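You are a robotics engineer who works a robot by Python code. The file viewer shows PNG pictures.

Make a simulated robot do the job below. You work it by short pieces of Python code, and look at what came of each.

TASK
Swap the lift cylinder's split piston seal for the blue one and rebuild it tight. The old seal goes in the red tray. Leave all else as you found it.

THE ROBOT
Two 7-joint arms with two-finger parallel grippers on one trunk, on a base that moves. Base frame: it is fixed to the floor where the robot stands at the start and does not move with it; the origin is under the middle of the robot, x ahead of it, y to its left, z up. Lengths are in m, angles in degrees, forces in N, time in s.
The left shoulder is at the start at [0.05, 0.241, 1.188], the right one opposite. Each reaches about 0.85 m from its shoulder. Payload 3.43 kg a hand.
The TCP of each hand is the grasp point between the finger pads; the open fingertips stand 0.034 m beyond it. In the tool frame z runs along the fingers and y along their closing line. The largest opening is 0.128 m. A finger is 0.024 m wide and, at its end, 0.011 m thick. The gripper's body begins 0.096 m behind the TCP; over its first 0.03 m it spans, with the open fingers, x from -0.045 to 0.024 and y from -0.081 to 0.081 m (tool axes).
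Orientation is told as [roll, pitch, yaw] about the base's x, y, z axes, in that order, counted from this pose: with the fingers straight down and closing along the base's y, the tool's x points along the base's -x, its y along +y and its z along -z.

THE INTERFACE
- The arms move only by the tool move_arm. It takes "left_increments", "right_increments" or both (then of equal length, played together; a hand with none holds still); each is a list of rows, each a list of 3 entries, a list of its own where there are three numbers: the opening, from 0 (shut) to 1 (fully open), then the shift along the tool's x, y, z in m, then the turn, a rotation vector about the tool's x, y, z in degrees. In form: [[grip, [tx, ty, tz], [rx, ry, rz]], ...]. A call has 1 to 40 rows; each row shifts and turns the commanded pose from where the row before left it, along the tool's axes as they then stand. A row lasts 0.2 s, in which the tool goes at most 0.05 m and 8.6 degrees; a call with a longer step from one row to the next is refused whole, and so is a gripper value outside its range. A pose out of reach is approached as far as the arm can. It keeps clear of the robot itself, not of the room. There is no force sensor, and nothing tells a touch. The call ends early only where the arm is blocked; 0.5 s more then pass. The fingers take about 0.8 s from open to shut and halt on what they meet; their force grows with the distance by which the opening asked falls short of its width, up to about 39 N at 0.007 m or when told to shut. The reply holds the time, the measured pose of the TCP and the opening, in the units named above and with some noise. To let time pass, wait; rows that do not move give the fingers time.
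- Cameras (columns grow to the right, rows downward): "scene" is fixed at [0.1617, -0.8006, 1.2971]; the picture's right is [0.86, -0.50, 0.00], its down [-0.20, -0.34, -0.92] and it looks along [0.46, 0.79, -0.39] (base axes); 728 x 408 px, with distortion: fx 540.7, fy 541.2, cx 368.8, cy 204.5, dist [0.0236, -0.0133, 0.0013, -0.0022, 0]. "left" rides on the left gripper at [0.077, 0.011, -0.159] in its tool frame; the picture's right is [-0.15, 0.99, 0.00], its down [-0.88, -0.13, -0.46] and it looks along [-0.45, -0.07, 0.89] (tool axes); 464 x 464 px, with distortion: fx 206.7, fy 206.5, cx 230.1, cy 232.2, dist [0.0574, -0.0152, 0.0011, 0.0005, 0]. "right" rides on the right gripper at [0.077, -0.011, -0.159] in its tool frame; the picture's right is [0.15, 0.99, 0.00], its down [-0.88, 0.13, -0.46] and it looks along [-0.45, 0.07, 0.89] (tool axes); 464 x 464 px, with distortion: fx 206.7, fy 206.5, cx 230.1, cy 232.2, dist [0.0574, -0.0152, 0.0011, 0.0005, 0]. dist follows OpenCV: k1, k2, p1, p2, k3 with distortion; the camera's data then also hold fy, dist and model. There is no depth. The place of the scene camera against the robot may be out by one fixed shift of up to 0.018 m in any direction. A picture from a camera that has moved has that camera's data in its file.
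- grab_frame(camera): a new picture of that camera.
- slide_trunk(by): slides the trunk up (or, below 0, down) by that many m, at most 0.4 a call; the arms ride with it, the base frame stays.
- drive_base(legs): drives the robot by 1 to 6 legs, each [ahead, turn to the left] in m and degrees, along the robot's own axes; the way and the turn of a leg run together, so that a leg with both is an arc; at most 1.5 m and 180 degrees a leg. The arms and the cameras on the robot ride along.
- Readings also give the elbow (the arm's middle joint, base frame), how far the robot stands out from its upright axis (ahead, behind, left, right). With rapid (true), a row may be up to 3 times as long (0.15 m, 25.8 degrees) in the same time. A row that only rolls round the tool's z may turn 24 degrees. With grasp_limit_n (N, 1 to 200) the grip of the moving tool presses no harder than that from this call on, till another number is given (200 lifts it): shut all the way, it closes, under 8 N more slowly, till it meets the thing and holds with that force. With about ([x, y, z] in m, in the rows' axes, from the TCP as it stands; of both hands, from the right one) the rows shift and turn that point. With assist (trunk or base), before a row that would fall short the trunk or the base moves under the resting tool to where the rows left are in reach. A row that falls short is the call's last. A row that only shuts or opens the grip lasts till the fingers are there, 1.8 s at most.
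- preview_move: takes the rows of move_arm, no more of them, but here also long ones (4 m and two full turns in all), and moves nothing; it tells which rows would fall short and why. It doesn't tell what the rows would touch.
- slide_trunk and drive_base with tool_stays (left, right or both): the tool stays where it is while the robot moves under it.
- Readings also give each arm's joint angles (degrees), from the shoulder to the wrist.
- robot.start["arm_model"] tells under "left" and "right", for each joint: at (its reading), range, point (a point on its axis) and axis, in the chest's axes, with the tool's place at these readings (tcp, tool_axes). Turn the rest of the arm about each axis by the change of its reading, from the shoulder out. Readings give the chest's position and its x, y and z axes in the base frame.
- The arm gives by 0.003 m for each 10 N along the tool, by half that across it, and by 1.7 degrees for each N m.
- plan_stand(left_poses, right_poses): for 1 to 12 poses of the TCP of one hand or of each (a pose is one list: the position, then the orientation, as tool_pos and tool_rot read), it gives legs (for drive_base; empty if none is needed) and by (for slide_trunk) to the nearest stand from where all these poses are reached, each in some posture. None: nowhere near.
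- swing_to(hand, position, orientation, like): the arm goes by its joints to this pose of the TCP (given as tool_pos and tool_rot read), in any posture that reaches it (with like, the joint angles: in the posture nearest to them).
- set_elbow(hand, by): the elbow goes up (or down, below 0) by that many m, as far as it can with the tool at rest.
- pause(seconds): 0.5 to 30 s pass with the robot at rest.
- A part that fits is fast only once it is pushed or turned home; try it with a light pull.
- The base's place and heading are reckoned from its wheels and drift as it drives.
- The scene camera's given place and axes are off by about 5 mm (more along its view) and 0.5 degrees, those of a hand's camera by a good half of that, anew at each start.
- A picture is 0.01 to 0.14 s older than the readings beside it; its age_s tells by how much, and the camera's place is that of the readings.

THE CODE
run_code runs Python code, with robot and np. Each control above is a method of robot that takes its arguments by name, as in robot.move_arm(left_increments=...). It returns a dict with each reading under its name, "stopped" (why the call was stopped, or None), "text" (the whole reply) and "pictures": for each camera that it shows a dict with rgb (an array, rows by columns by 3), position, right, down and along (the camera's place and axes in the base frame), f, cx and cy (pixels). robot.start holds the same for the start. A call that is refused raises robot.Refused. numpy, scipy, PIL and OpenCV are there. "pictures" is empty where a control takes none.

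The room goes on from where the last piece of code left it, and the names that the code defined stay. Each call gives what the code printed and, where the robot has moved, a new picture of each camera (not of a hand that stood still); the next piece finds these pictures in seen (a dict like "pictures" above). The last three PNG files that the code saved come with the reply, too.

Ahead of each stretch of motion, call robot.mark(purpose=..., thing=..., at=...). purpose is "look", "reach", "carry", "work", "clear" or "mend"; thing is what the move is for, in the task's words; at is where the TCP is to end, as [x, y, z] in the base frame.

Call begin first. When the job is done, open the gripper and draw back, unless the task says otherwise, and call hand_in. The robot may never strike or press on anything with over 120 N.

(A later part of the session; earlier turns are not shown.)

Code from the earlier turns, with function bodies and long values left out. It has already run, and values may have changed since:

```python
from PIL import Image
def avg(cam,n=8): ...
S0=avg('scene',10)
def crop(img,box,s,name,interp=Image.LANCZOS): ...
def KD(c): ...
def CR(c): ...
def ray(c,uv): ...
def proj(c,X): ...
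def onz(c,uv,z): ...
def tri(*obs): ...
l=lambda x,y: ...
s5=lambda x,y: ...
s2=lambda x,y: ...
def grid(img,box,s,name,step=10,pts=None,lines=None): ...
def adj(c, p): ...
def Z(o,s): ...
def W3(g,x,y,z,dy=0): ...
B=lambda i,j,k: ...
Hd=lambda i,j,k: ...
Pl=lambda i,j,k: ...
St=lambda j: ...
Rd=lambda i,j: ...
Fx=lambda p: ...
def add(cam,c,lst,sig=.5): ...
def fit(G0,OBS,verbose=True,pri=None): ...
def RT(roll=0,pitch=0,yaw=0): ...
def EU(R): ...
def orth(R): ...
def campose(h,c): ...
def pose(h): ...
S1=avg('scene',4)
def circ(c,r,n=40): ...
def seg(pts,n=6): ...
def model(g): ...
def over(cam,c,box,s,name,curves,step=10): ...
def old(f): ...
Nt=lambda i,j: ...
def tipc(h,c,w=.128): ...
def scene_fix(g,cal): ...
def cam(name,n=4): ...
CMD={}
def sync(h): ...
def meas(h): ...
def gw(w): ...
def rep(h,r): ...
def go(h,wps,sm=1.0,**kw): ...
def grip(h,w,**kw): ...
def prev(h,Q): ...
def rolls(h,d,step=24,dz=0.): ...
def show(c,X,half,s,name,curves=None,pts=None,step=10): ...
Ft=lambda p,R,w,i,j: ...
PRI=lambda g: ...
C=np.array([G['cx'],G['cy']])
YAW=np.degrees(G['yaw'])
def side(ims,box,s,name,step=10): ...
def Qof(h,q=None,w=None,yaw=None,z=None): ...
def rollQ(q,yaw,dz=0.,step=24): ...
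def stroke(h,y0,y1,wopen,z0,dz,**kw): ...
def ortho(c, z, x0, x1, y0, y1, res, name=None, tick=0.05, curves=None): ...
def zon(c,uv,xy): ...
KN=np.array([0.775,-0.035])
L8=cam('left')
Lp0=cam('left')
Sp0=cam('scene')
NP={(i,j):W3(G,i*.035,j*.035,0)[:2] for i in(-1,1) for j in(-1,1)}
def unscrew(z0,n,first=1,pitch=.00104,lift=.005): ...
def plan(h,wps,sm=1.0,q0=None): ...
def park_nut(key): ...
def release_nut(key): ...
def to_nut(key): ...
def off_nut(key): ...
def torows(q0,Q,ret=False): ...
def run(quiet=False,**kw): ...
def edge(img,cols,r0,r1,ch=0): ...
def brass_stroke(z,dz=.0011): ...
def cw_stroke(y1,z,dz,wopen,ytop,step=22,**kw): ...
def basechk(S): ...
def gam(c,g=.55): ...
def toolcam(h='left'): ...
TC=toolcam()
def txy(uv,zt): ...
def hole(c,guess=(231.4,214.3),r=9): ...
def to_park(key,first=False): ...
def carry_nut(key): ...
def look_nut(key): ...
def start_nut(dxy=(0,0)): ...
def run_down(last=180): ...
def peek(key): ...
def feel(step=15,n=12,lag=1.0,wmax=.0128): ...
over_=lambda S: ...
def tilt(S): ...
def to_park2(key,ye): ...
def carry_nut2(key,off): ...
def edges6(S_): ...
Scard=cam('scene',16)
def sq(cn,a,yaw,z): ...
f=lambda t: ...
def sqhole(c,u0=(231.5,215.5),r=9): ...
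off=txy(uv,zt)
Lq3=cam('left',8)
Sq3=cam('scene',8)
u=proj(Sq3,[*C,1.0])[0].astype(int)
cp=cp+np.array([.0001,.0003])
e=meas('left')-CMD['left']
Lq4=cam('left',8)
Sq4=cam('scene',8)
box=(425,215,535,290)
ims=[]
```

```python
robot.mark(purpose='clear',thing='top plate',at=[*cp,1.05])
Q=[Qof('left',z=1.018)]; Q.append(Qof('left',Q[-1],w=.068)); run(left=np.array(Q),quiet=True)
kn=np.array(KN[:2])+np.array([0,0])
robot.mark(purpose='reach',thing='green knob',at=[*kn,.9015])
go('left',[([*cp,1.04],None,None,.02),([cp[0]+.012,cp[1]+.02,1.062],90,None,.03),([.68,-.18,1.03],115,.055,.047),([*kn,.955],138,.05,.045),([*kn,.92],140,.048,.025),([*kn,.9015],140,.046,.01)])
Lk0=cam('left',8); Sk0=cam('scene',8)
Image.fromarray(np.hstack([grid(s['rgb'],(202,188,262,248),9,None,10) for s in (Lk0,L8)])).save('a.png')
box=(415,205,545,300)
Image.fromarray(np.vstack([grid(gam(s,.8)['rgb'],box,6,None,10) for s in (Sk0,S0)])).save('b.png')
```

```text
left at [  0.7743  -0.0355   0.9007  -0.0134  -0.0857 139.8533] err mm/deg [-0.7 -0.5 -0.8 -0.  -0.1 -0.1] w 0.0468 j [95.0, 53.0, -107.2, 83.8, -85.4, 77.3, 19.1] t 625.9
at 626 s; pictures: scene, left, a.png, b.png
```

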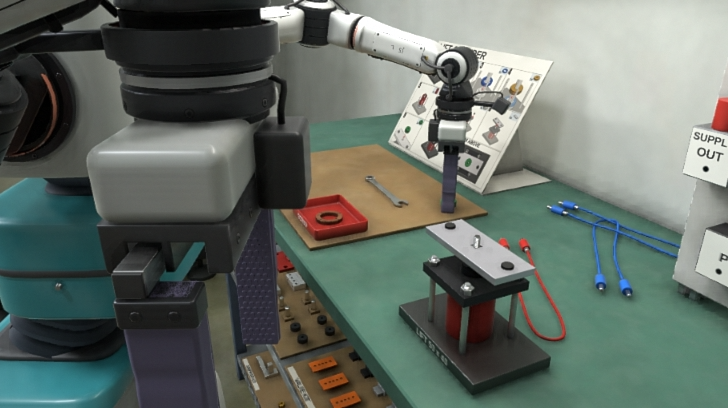

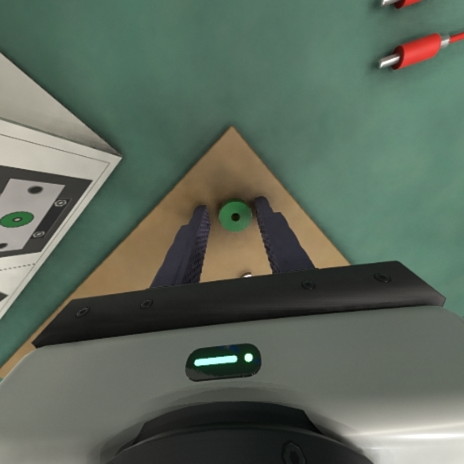

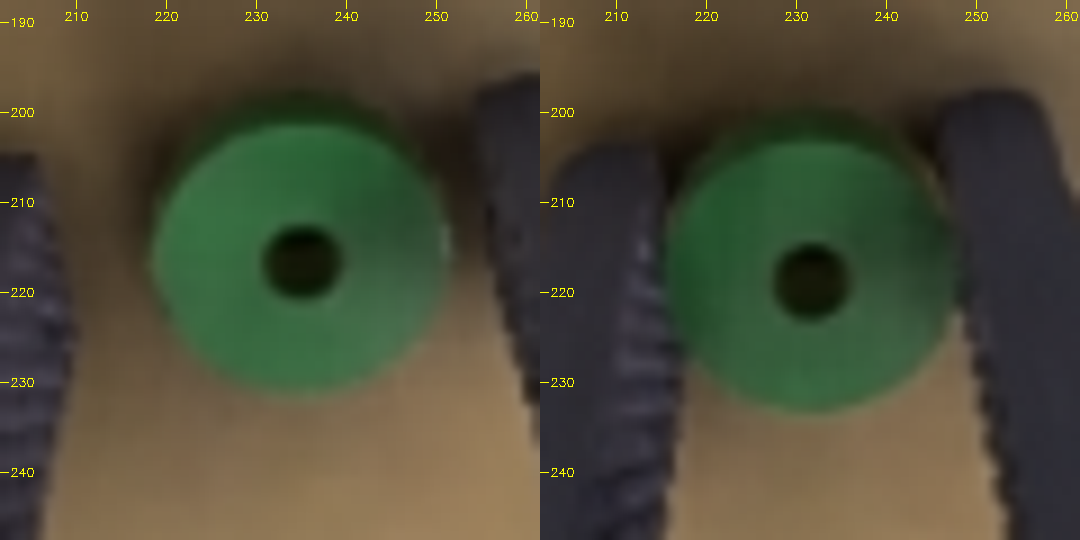

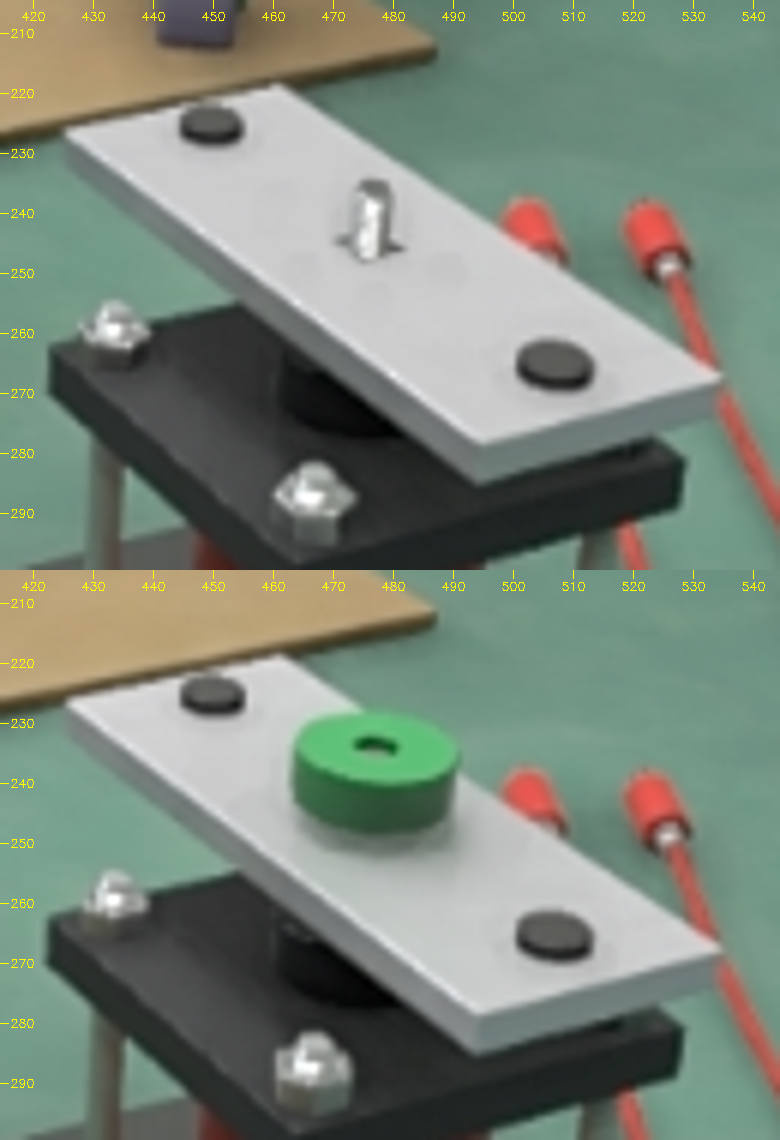

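```python
def khole(c,u0,r=7):
    g=c['rgb'][...,1].astype(float); u,v=int(round(u0[0])),int(round(u0[1])); P=g[v-r:v+r+1,u-r:u+r+1]
    hi=np.percentile(np.r_[P[0],P[-1],P[:,0],P[:,-1]],15); lo=np.percentile(P,8); W=np.clip((hi-P)/(hi-lo),0,1); W=np.clip((W-.25)/.5,0,1)
    yy,xx=np.mgrid[v-r:v+r+1,u-r:u+r+1]; return np.array([(W*xx).sum(),(W*yy).sum()])/W.sum(),W.sum()
uv,a=khole(Lk0,(235,217)); print(uv,a,khole(L8,(231.6,219)))
off=txy(uv,.0215); print(off*1e3,proj(TC,[[0,0,.0215]]))
q=Qof('left'); q[:2]+=(RT(0,0,q[5])@[off[0],off[1],0])[:2]; q[6]=gw(.04)
run(left=np.array([q]),quiet=True)
w=grip('left',0); assert .028<w<.034
Lk1=cam('left',8); uv,a=khole(Lk1,(231.6,217.5)); off=txy(uv,.0215); print('in hand',uv,a,off*1e3)
YK=245.
ck=C+np.array([.0003,-.0005])-(RT(0,0,YK)@[off[0],0,0])[:2]; p=CMD['left'][:2].copy()
robot.mark(purpose='carry',thing='green knob',at=[*ck,1.034])
go('left',[([*p,.925],141,None,.018),([.72,-.12,1.02],168,None,.045),([.59,-.31,1.065],218,None,.045),([*ck,1.06],YK-4,None,.03),([*ck,1.045],YK,None,.008)])
Lk2=cam('left',8); Sk2=cam('scene',8)
def look_knob(Lk,Sk):
    u=proj(Sk,[*C,1.01])[0].astype(int)
    Image.fromarray(np.hstack([grid(gam(Sk,.8)['rgb'],(u[0]-22,u[1]-22,u[0]+22,u[1]+22),15,None,5,lines=[proj(Sk,seg([[*C,.99],[*C,1.03]]))]),grid(gam(Lk,.7)['rgb'],(215,200,248,233),20,None,5,pts=proj(TC,[[off[0],off[1],CMD['left'][2]-1.005]]))])).save('a.png')
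look_knob(Lk2,Sk2)
```

```text
[235.2035 216.6244] 51.249797898140656 (array([231.7086, 218.7086]), np.float64(52.65175097276265))
[-0.0668  3.4794] [[231.5984 217.0671]]
left at [  0.7723  -0.0383   0.9007   0.0412   0.0482 139.8937] err mm/deg [-0.4 -0.7 -0.8  0.   0.  -0.1] w 0.0306 j [95.1, 52.9, -107.2, 84.4, -85.6, 77.2, 19.8] t 627.4 
in hand [231.6245 217.2722] 50.393116716545535 [-0.2148 -0.0066]
left at [  0.5472  -0.3781   1.045   -0.4731  -0.2312 244.7375] err mm/deg [ 0.7 -0.2  0.  -0.5 -0.2 -0.3] w 0.0306 j [111.5, -3.9, -104.8, 64.1, -63.1, 85.7, 158.2] t 631.1
at 631 s; pictures: scene, left, a.png
```

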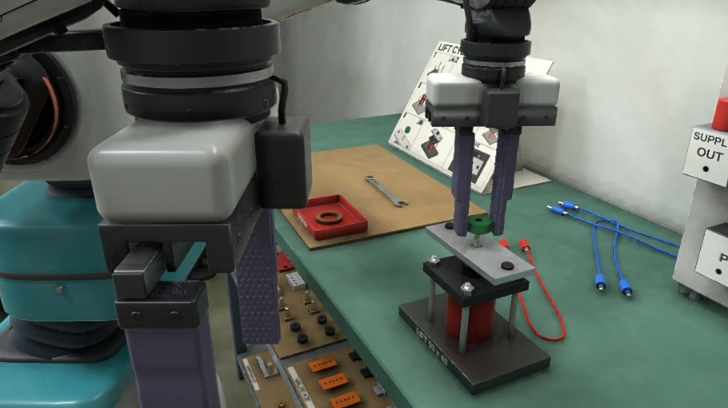

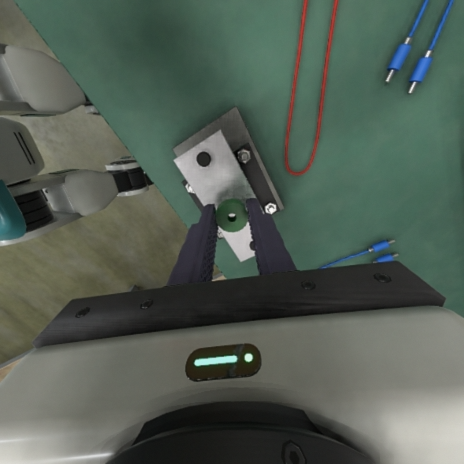

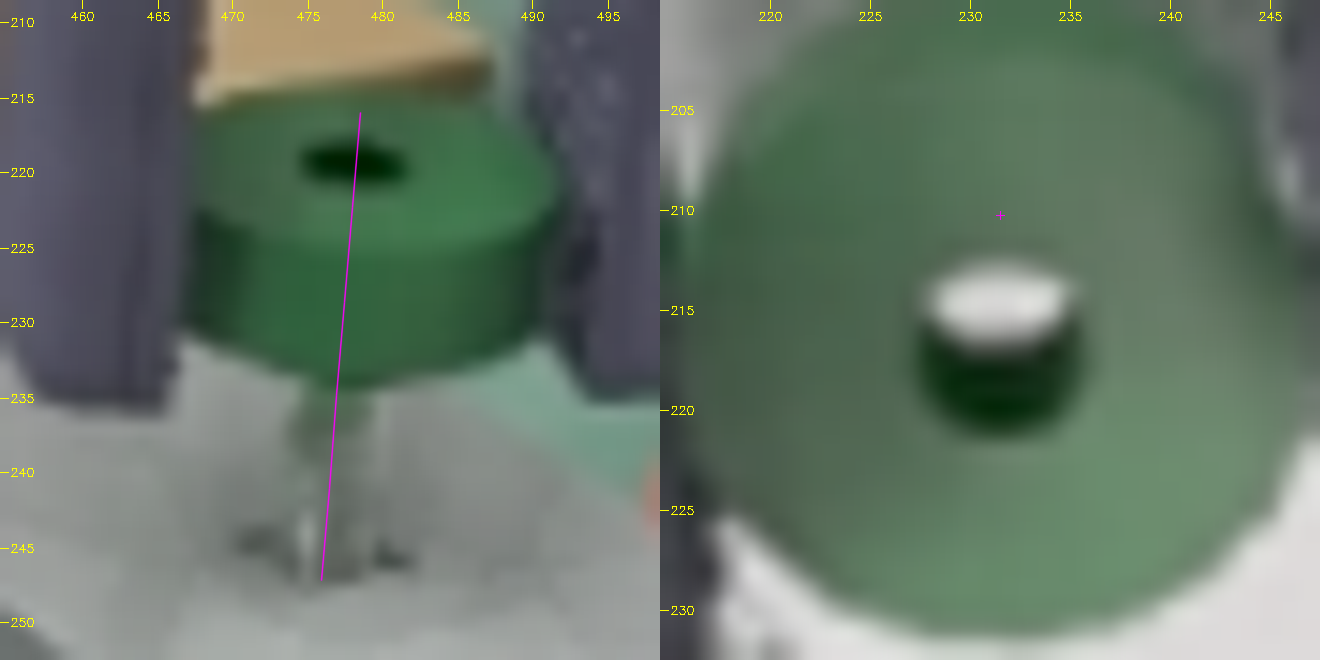

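```python
def blob(c,u0,r=11):
    g=c['rgb'].astype(float).mean(2); u,v=int(round(u0[0])),int(round(u0[1])); P=g[v-r:v+r+1,u-r:u+r+1]
    hi=np.median(np.r_[P[0],P[-1],P[:,0],P[:,-1]]); lo=np.percentile(P,10); W=np.clip((hi-P)/(hi-lo),0,1); W=np.clip((W-.3)/.4,0,1)
    yy,xx=np.mgrid[v-r:v+r+1,u-r:u+r+1]; W[np.hypot(xx-u,yy-v)>r]=0; return np.array([(W*xx).sum(),(W*yy).sum()])/W.sum()
b1=txy(blob(Lq4,(222,156),12),1.019-.993); b2=txy(blob(Lq4,(239,263),8),1.019-.993); h=txy(sqhole(Lq3)[0],.0268)
print('ref',b1*1e3,b2*1e3,(b1+b2)/2*1e3,np.linalg.norm(b1-b2)/2)
d=np.linalg.norm(b1-b2)/2
b=txy(blob(Lk2,(204,159),10),1.045-.993); Rt=RT(0,0,YK)
bw=CMD['left'][:2]+(Rt@[b[0],b[1],0])[:2]; ax=np.array([-np.sin(np.radians(YAW)),np.cos(np.radians(YAW))])
cs=bw-d*ax; print('stud by bump',cs,'knob',CMD['left'][:2]+(Rt@[off[0],off[1],0])[:2])
# nuts as a second check
for key,u in (((1,1),(244.5,155.5)),((1,-1),(270.5,208.5))):
    t=txy(u,1.045-.966); print(key,CMD['left'][:2]+(Rt@[t[0],t[1],0])[:2]-NP[key])
grid(gam(Lk2,.8)['rgb'],(170,125,290,265),7,'a.png',10)
```

```text
ref [55.0987 -0.1542] [-57.238   -0.0081] [-1.0697 -0.0812] 0.056168408218421124
stud by bump [ 0.5463 -0.3783] knob [ 0.5464 -0.3781]
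(1, 1) [ 0.0014 -0.0003]
(1, -1) [ 0.0012 -0.0005]
at 631 s; pictures: a.png
```

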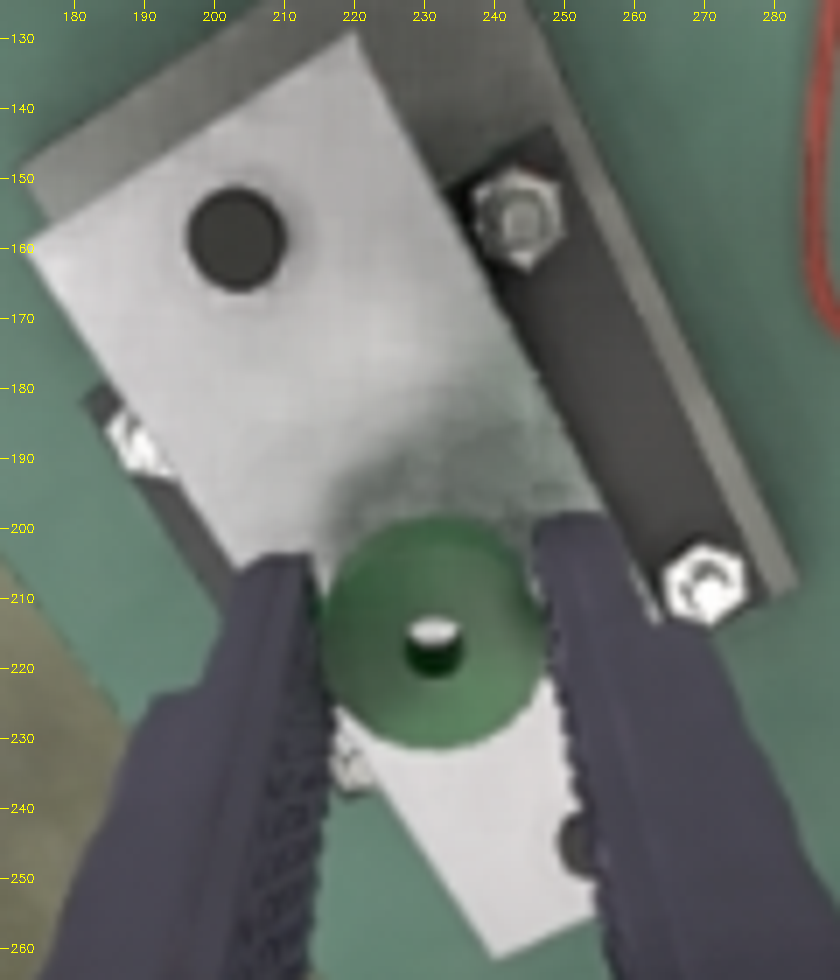

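```python
ck=ck+np.array([.0001,-.0001])
go('left',[([*ck,1.041],None,None,.004),([*ck,1.0315],None,None,.003)],sm=.6)
e=meas('left')-CMD['left']; Sk3=cam('scene',6); Lk3=cam('left',4)
if e[2]<.0045:
    robot.mark(purpose='work',thing='green knob',at=[*ck,1.0285])
    run(left=np.array(rollQ(Qof('left'),-75,-.001)))
    Q=[Qof('left',w=.039)]; Q+=rollQ(Q[-1],YK,1.0325-Q[-1][2]); run(left=np.array(Q),quiet=True)
Sk4=cam('scene',8); Lk4=cam('left',4)
box=(455,215,500,258)
Image.fromarray(np.hstack([grid(gam(s,.8)['rgb'],box,11,None,5) for s in (Sk3,Sk4,S0)])).save('a.png')
Image.fromarray(np.hstack([grid(gam(s,.8)['rgb'],(207,193,257,243),10,None,5) for s in (Lk3,Lk4)])).save('b.png')
```

```text
left at [  0.5471  -0.3771   1.0329  -0.3593  -0.2136 244.8205] err mm/deg [ 0.6  0.9  1.4 -0.4 -0.2 -0.2] w 0.0306 j [110.4, -3.8, -105.6, 64.9, -63.9, 84.2, 158.6] t 632.4 
left at [  0.5468  -0.378    1.0309  -0.216    0.0398 -75.1613] err mm/deg [ 0.2 -0.   0.4 -0.2  0.  -0.2] w 0.0306 j [98.0, -2.6, -86.3, 65.2, -83.9, 96.4, -157.4] t 635.6
at 640 s; pictures: scene, left, a.png, b.png
```

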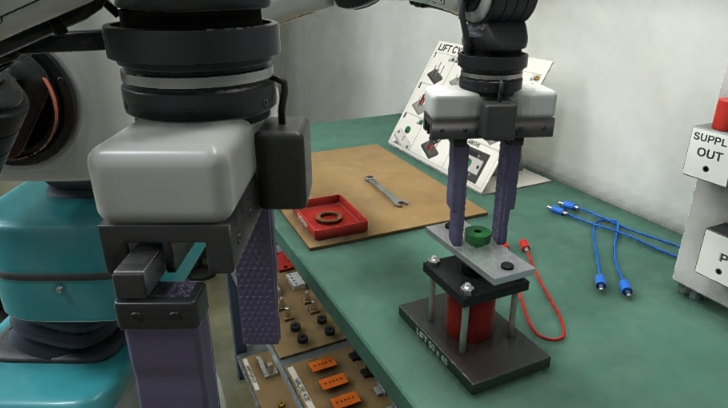

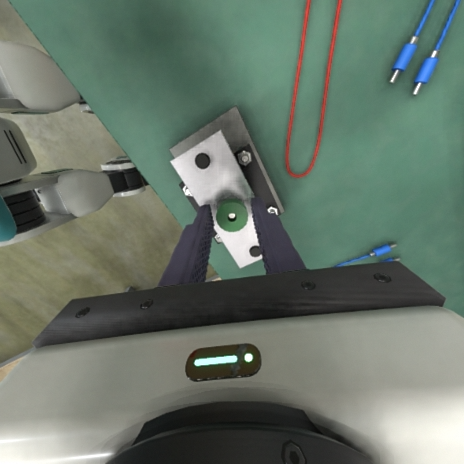

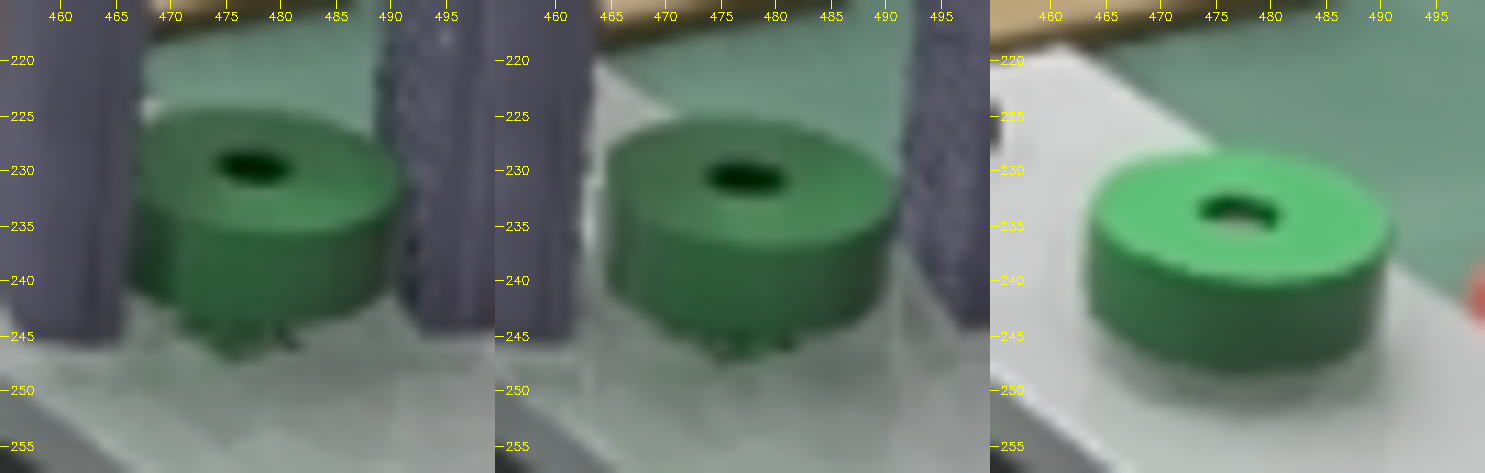

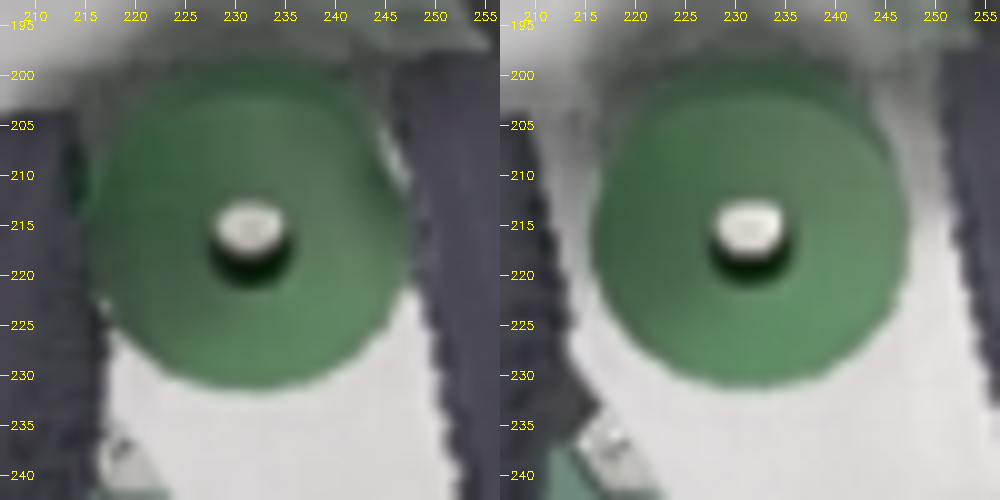

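```python
Q=[Qof('left',w=0)]; Q+=rollQ(Q[-1],-75,-.0011); run(left=np.array(Q))
for z,y1 in((1.0314,-75),(1.0303,-75),(1.0292,YK-120)):
    cw_stroke(y1,z,-.0011*(YK-y1)/320,.039,YK,24)
Sk5=cam('scene',8); Lk5=cam('left',4)
box=(455,215,500,258)
Image.fromarray(np.hstack([grid(gam(s,.8)['rgb'],box,11,None,5) for s in (Sk5,S0)])).save('a.png'); print(basechk(Sk5))
```

```text
left at [  0.5473  -0.3774   1.0311  -0.36     0.0732 -75.1664] err mm/deg [ 0.8  0.6 -0.3 -0.4  0.1 -0.2] w 0.0305 j [98.0, -2.4, -86.6, 65.2, -83.6, 96.1, -157.6] t 643.4 
left at [  0.5473  -0.3783   1.0304  -0.2095   0.1169 -75.2285] err mm/deg [ 0.8 -0.3  0.1 -0.2  0.1 -0.2] w 0.0308 j [98.0, -2.6, -86.2, 65.1, -84.1, 96.6, -157.5] t 650.9 
left at [  0.5488  -0.3782   1.0298  -0.0499   0.0501 -75.0096] err mm/deg [ 2.3 -0.2  0.6 -0.   0.1 -0. ] w 0.0308 j [98.0, -2.5, -86.5, 65.3, -83.8, 96.1, -157.3] t 658.4 
left at [  0.5471  -0.3777   1.0281  -0.003   -0.3698 124.4754] err mm/deg [ 0.6  0.3 -0.7 -0.  -0.4 -0.5] w 0.0305 j [103.0, -2.8, -94.7, 65.0, -75.9, 90.9, 41.3] t 663.9 
[array([ 0.4 , -0.05], dtype=float32), array([ 0.12, -0.09], dtype=float32), array([-0.14,  0.02], dtype=float32)]
at 664 s; pictures: scene, left, a.png
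```

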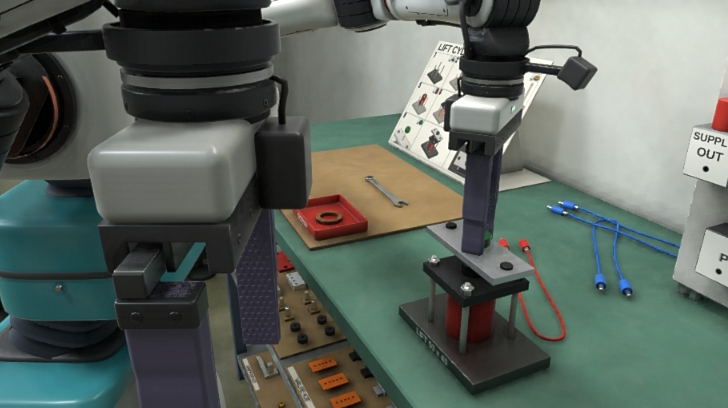

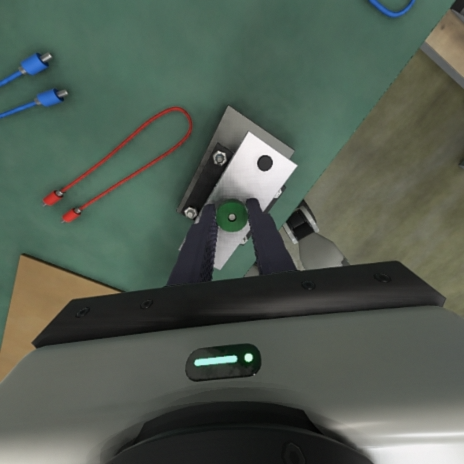

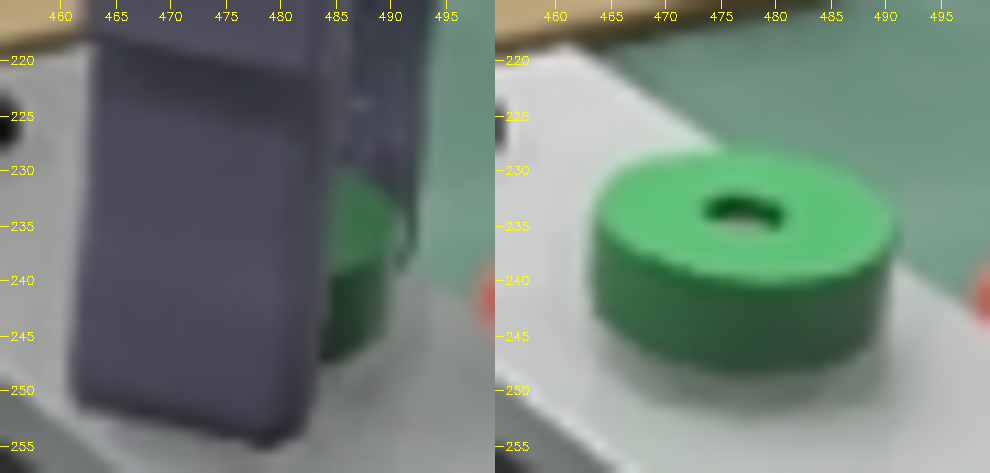

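```python
def bump(S): return blob(S,(506.5,265.5),9)
B0=bump(S0); print(B0,bump(Sk5))
def kfeel(step,n,lag=.8):
    for k in range(n):
        Q=rollQ(Qof('left'),CMD['left'][5]-step,0,step/2+.01); r=run(left=np.array(Q+Q[-1:]),quiet=True)
        e=meas('left')-CMD['left']; S=cam('scene',3); b=bump(S)-B0; bc=np.array(basechk(S))
        print('yaw %.1f lag %.2f dz %.1f w %.4f'%(CMD['left'][5],e[5],e[2]*1e3,r['left_grip_width']),np.round(b,2),np.round(bc.ravel(),1))
        if e[5]>lag or np.linalg.norm(b)>1.5 or abs(bc[:2]).max()>1.2: return True
    return False
print(kfeel(13,10))
Sk6=cam('scene',8); Lk6=cam('left',4)
box=(415,205,545,300)
Image.fromarray(np.vstack([grid(gam(s,.8)['rgb'],box,6,None,10) for s in (Sk6,S0)])).save('b.png')
```

```text
[506.9666 265.8962] [506.0377 265.9255]
yaw 112.0 lag -0.29 dz -0.9 w 0.0305 [-0.96  0.  ] [ 0.4 -0.   0.1 -0.1 -0.2  0.2]
yaw 99.0 lag -0.26 dz -0.1 w 0.0305 [-0.97 -0.02] [ 0.4 -0.   0.1 -0.2 -0.2  0.2]
yaw 86.0 lag -0.14 dz -0.7 w 0.0305 [-1.02 -0.07] [ 0.4 -0.   0.1 -0.1 -0.2  0.2]
yaw 73.0 lag -0.10 dz -1.3 w 0.0305 [-1.27  0.04] [ 0.4 -0.1  0.1 -0.1 -0.2  0.2]
yaw 60.0 lag 0.42 dz -0.4 w 0.0305 [-1.75  0.14] [ 0.5 -0.1  0.1 -0.1 -0.2  0.2]
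True
at 668 s; pictures: scene, left, b.png
```

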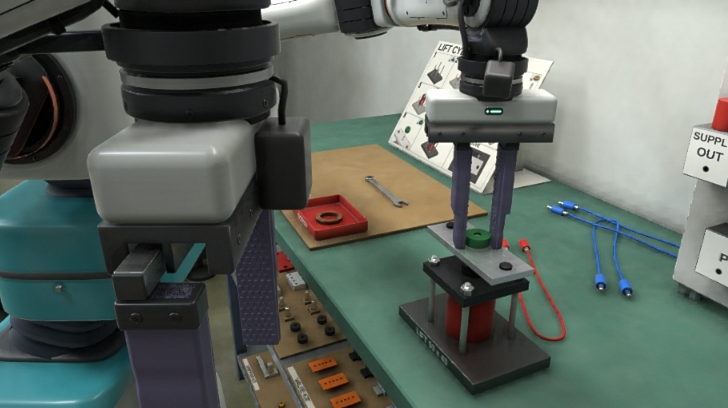

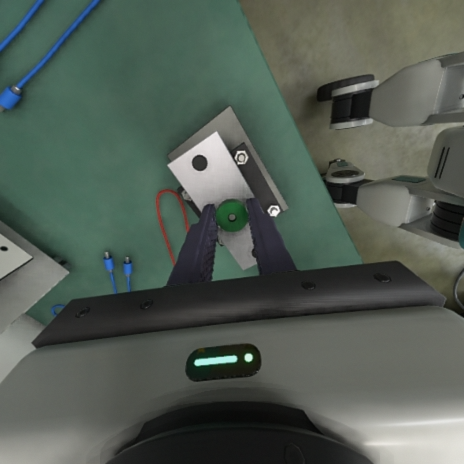

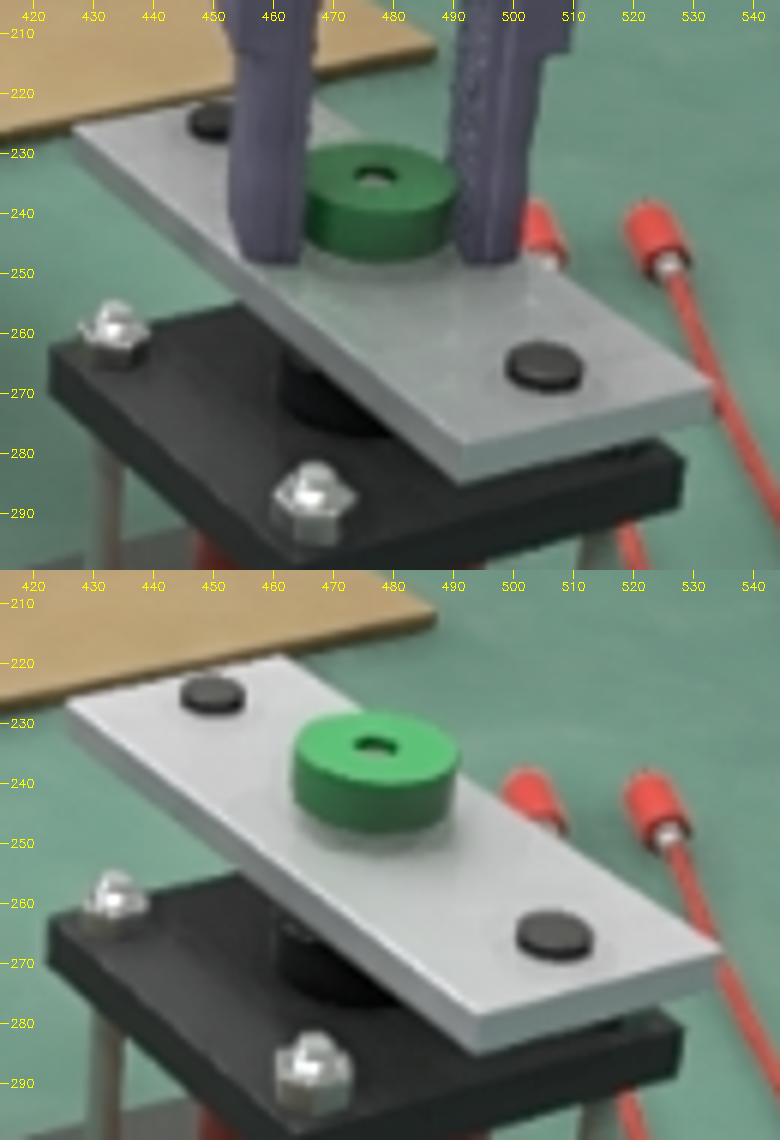

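```python
def kfeel2(step,n,lag=.75):
    for k in range(n):
        Q=rollQ(Qof('left'),CMD['left'][5]-step,0,step/2+.01); r=run(left=np.array(Q+Q[-1:]),quiet=True)
        e=meas('left')-CMD['left']; S=cam('scene',3); b=bump(S)-B0; bc=np.array(basechk(S))
        print('yaw %.1f lag %.2f dz %.1f w %.4f'%(CMD['left'][5],e[5],e[2]*1e3,r['left_grip_width']),np.round(b,2),np.round(bc.ravel(),1))
        if e[5]>lag or np.linalg.norm(b)>3.5 or abs(bc[:2]).max()>1.2: return True
    return False
print(kfeel2(7,4))
Sk7=cam('scene',8); Lk7=cam('left',4)
Image.fromarray(np.vstack([grid(gam(s,.8)['rgb'],box,6,None,10) for s in (Sk7,S0)])).save('b.png')
```

```text
yaw 53.0 lag 0.79 dz -0.3 w 0.0303 [-2.04  0.2 ] [ 0.5 -0.   0.2 -0.1 -0.2  0.2]
True
at 668 s; pictures: scene, left, b.png
```

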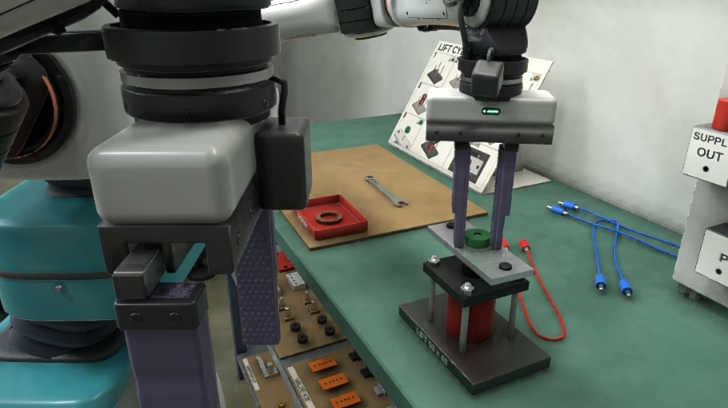

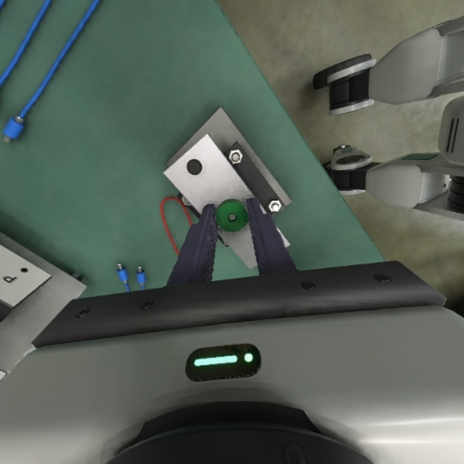

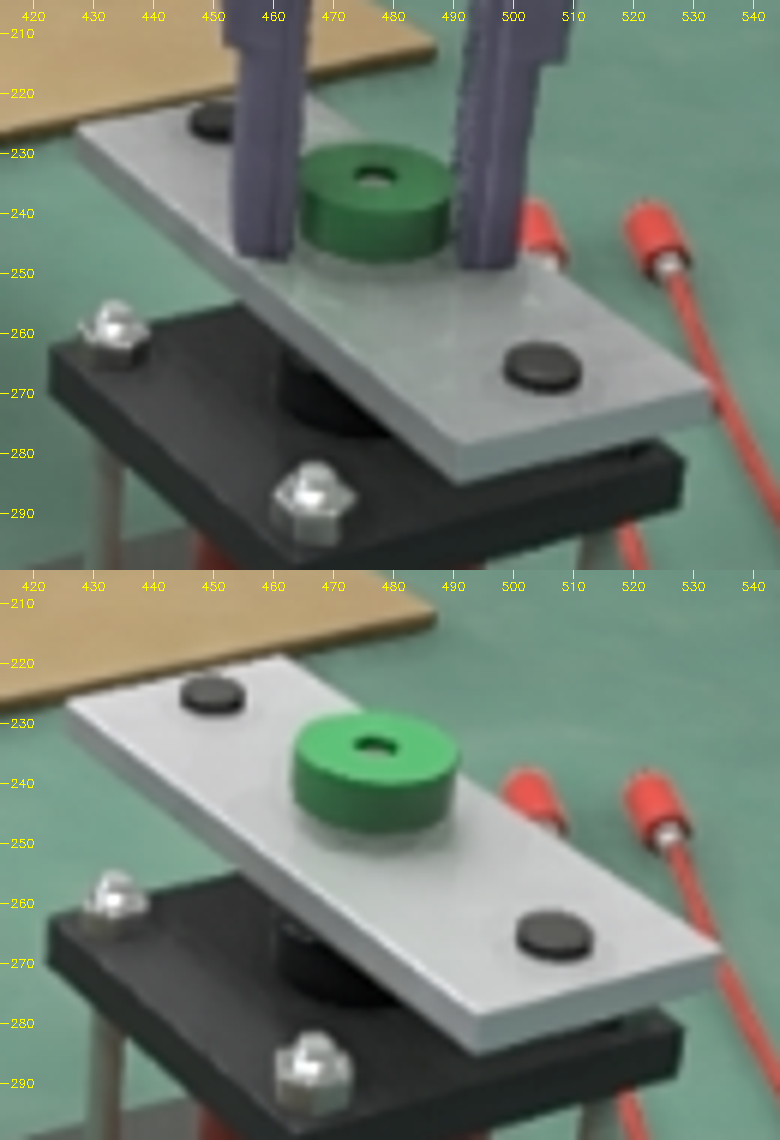

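```python
kfeel2(7,1)
b=bump(cam('scene',6))-B0; back=min(4.5,-b[0]/.78+(meas('left')-CMD['left'])[5]); print('back',back)
Q=rollQ(Qof('left'),CMD['left'][5]+back,0,2.3); run(left=np.array(Q))
Sk8=cam('scene',8); print(bump(Sk8)-B0,basechk(Sk8))
Image.fromarray(np.vstack([grid(gam(s,.8)['rgb'],box,6,None,10) for s in (Sk8,S0)])).save('b.png')
```

```text
yaw 46.0 lag 1.03 dz -0.5 w 0.0304 [-2.17  0.29] [ 0.5 -0.1  0.2 -0.1 -0.2  0.1]
back 3.815754374847542
left at [ 0.546  -0.3762  1.0281  0.006   0.3284 49.5598] err mm/deg [-0.5  1.8 -0.7  0.   0.3 -0.2] w 0.0304 j [100.3, -2.0, -90.6, 65.9, -80.0, 93.0, -33.0] t 669.8 
[-0.1971 -0.0356] [array([ 0.5 , -0.09], dtype=float32), array([ 0.13, -0.05], dtype=float32), array([-0.19,  0.1 ], dtype=float32)]
at 670 s; pictures: scene, left, b.png
```

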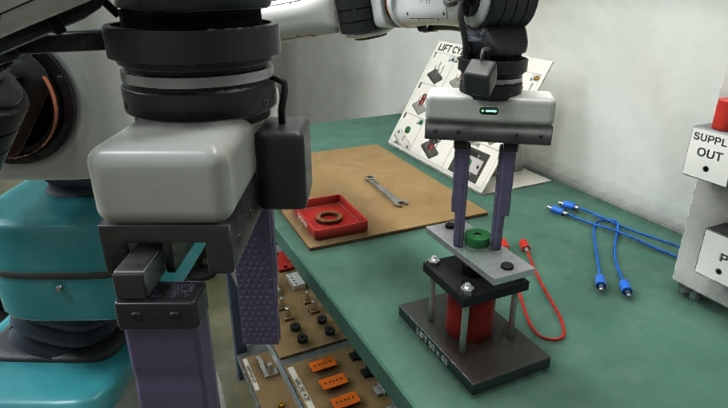

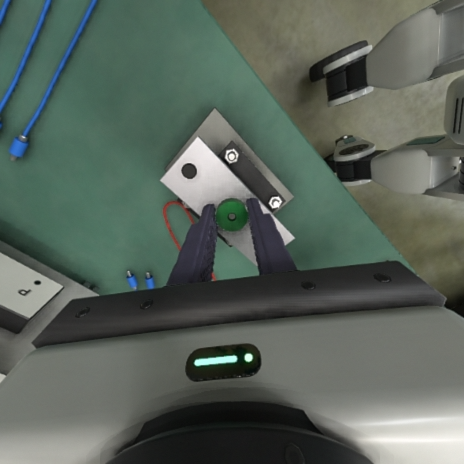

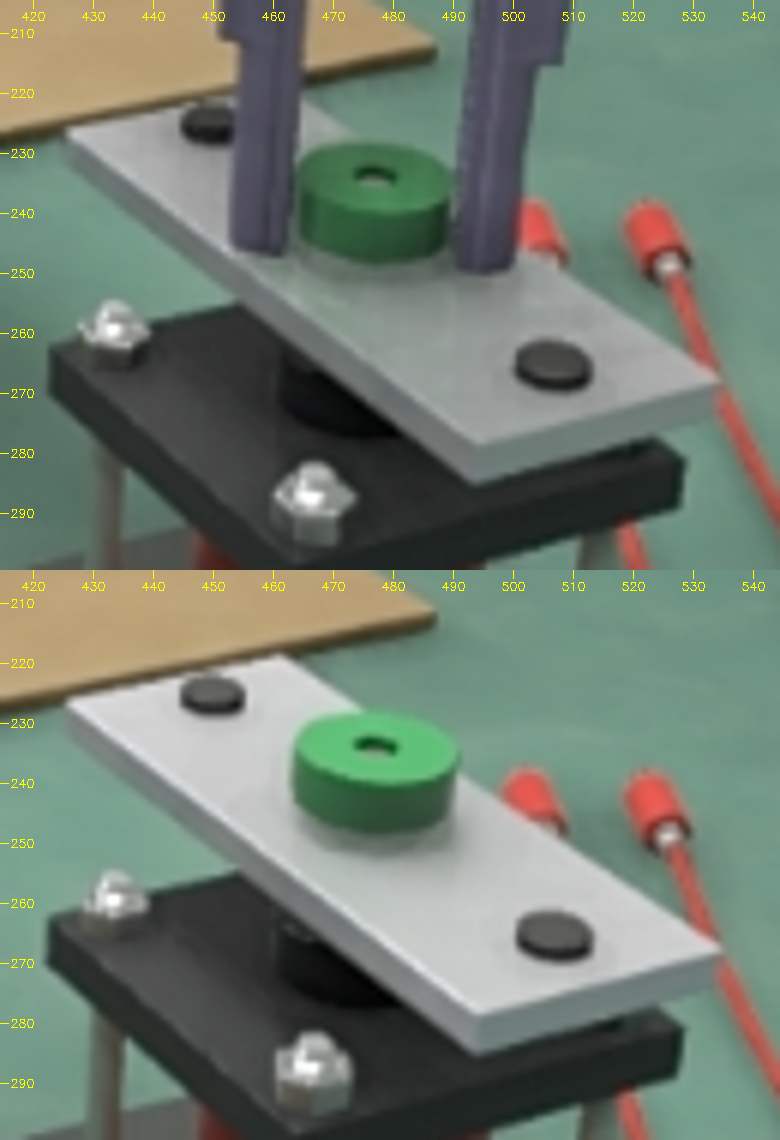

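```python
n0=CMD['left'][:2].copy()
robot.mark(purpose='clear',thing='green knob',at=[.47,-.2,1.13])
run(left=np.array([Qof('left',w=.046)]),quiet=True)
go('left',[([*n0,1.06],None,.06,.025),([n0[0]-.01,n0[1]+.03,1.10],None,.09,.04),([.47,-.2,1.13],None,.128,.045)])
Sf=cam('scene',16); Lf=cam('left',8); Rf=cam('right',4)
box=(385,190,585,400)
Image.fromarray(np.hstack([grid(gam(s,.75)['rgb'],box,4,None,20) for s in (Sf,S0)])).save('a.png')
box=(270,140,560,260)
Image.fromarray(np.vstack([grid(s['rgb'],box,4,None,20) for s in (Sf,S0)])).save('b.png')
Image.fromarray(np.vstack([Sf['rgb'],S0['rgb']])).save('c.png')
print(bump(Sf)-B0,basechk(Sf),edges6(Sf)-edges6(S0))
```

```text
left at [ 0.4707 -0.1985  1.1297 -0.2011  0.4215 49.5599] err mm/deg [ 0.7  1.6 -0.3 -0.2  0.4 -0.2] w 0.1277 j [112.4, 24.5, -78.9, 110.8, -63.3, 100.4, -10.2] t 672.6 
[-0.1118 -0.0668] [array([ 0.66, -0.06], dtype=float32), array([ 0.01, -0.12], dtype=float32), array([-0.06,  0.23], dtype=float32)] [ 0.37  0.25  0.01 -0.35 -0.08 -0.32]
at 673 s; pictures: scene, left, a.png, b.png, c.png
```

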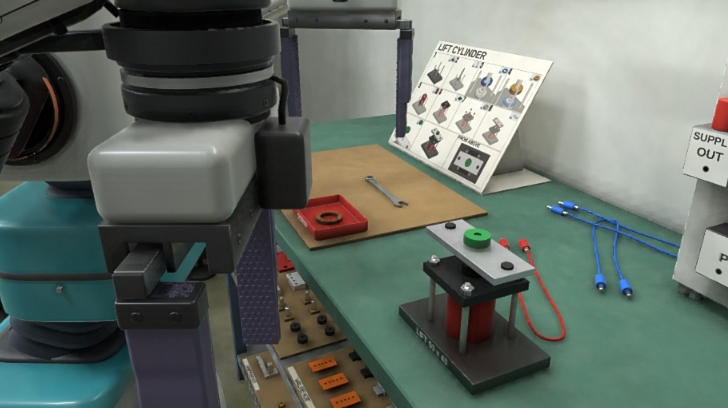

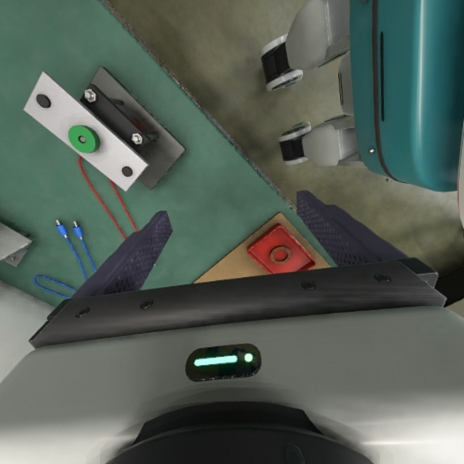

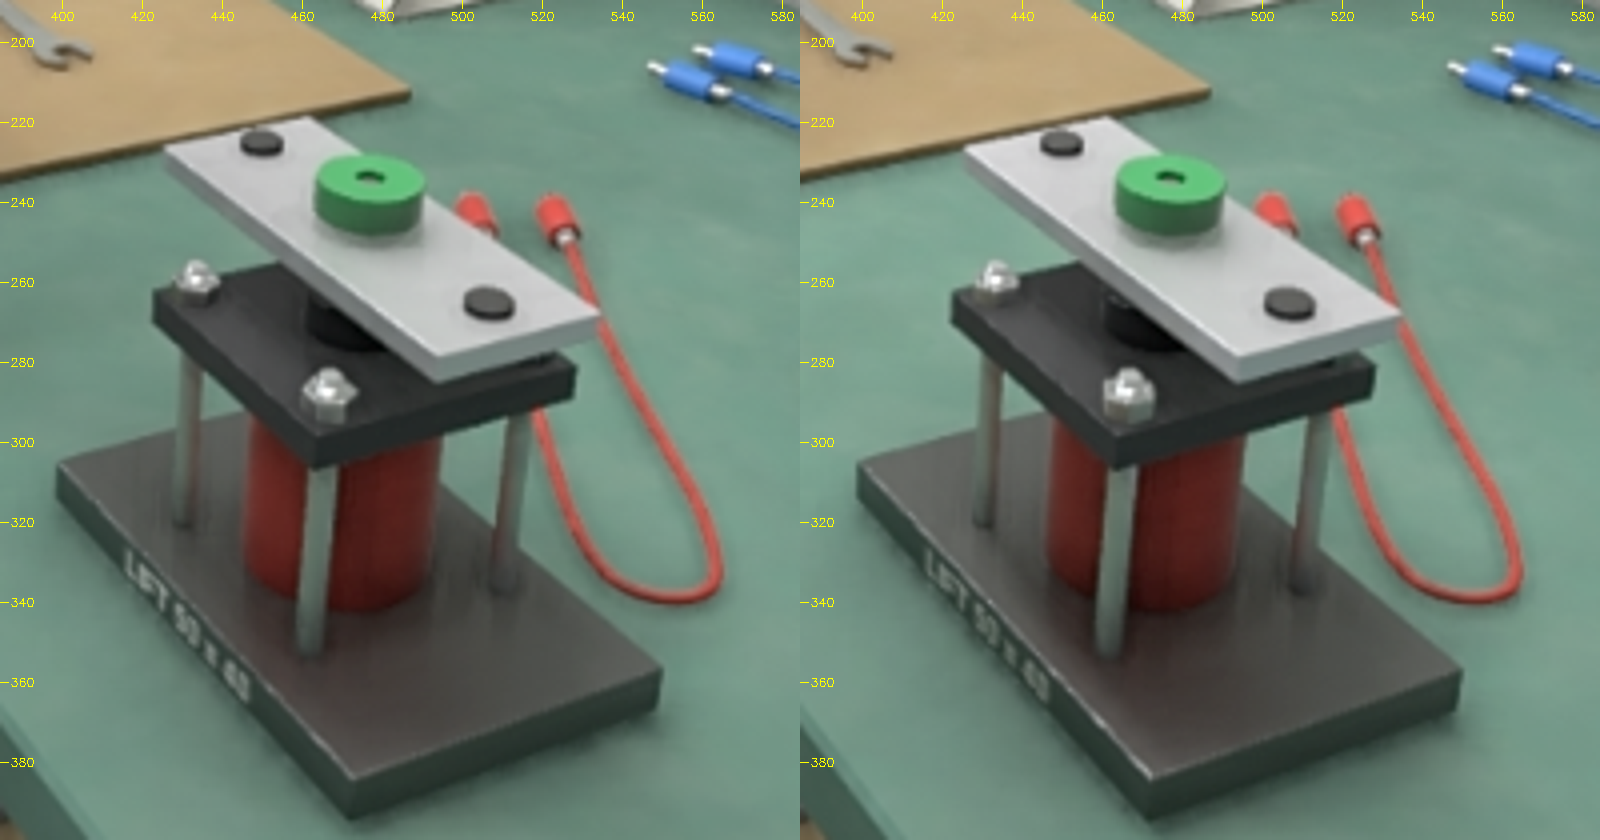

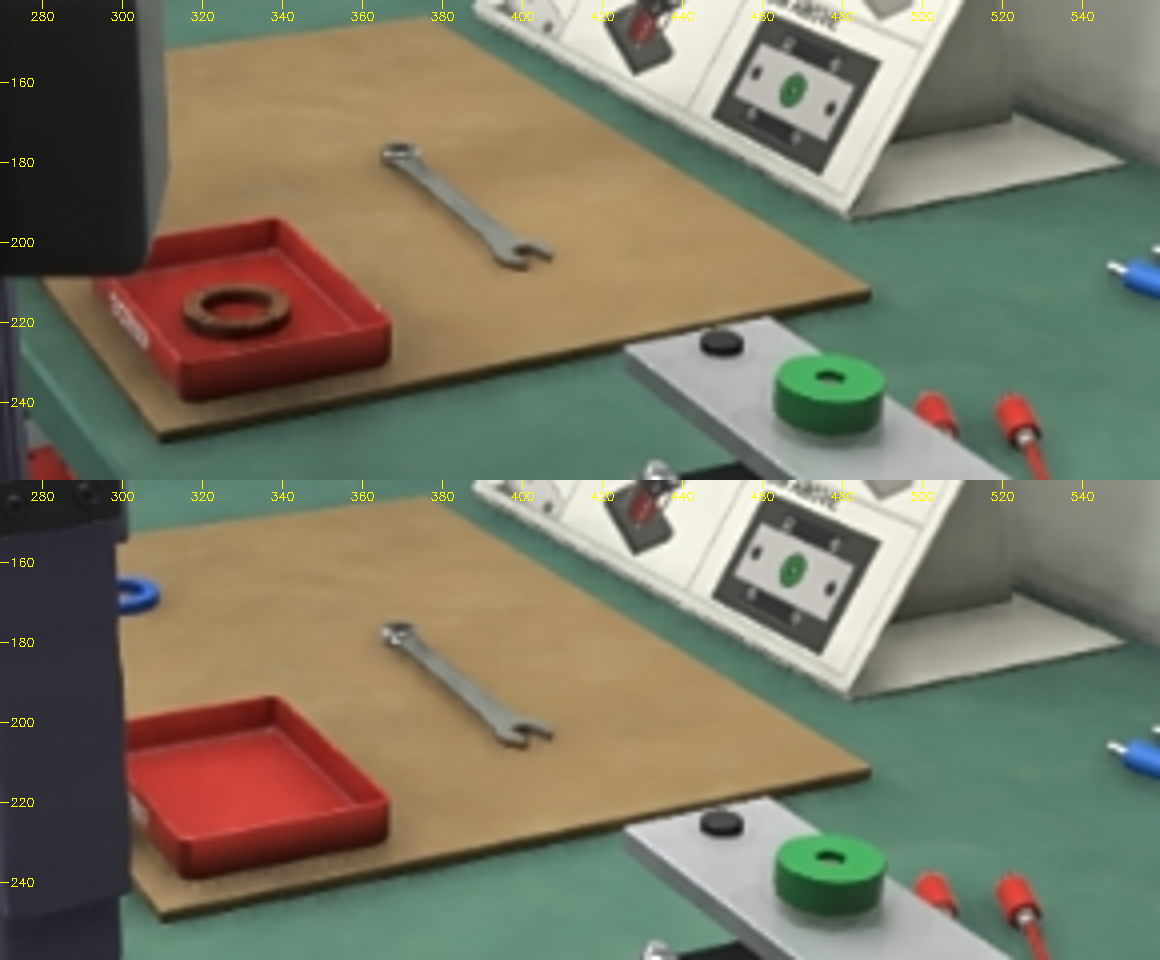

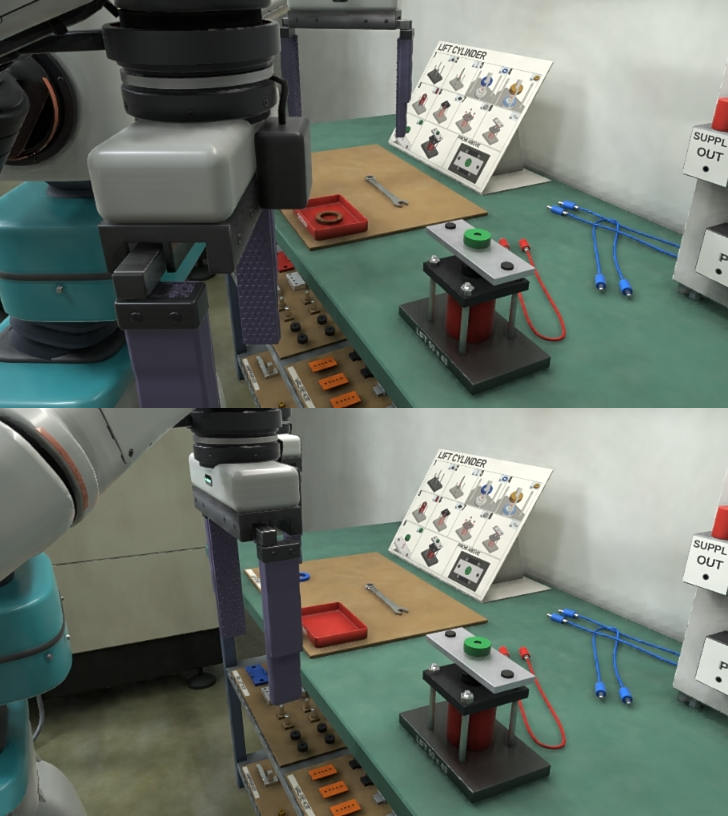

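Request:
hand_in()

```text
Handed in.
```

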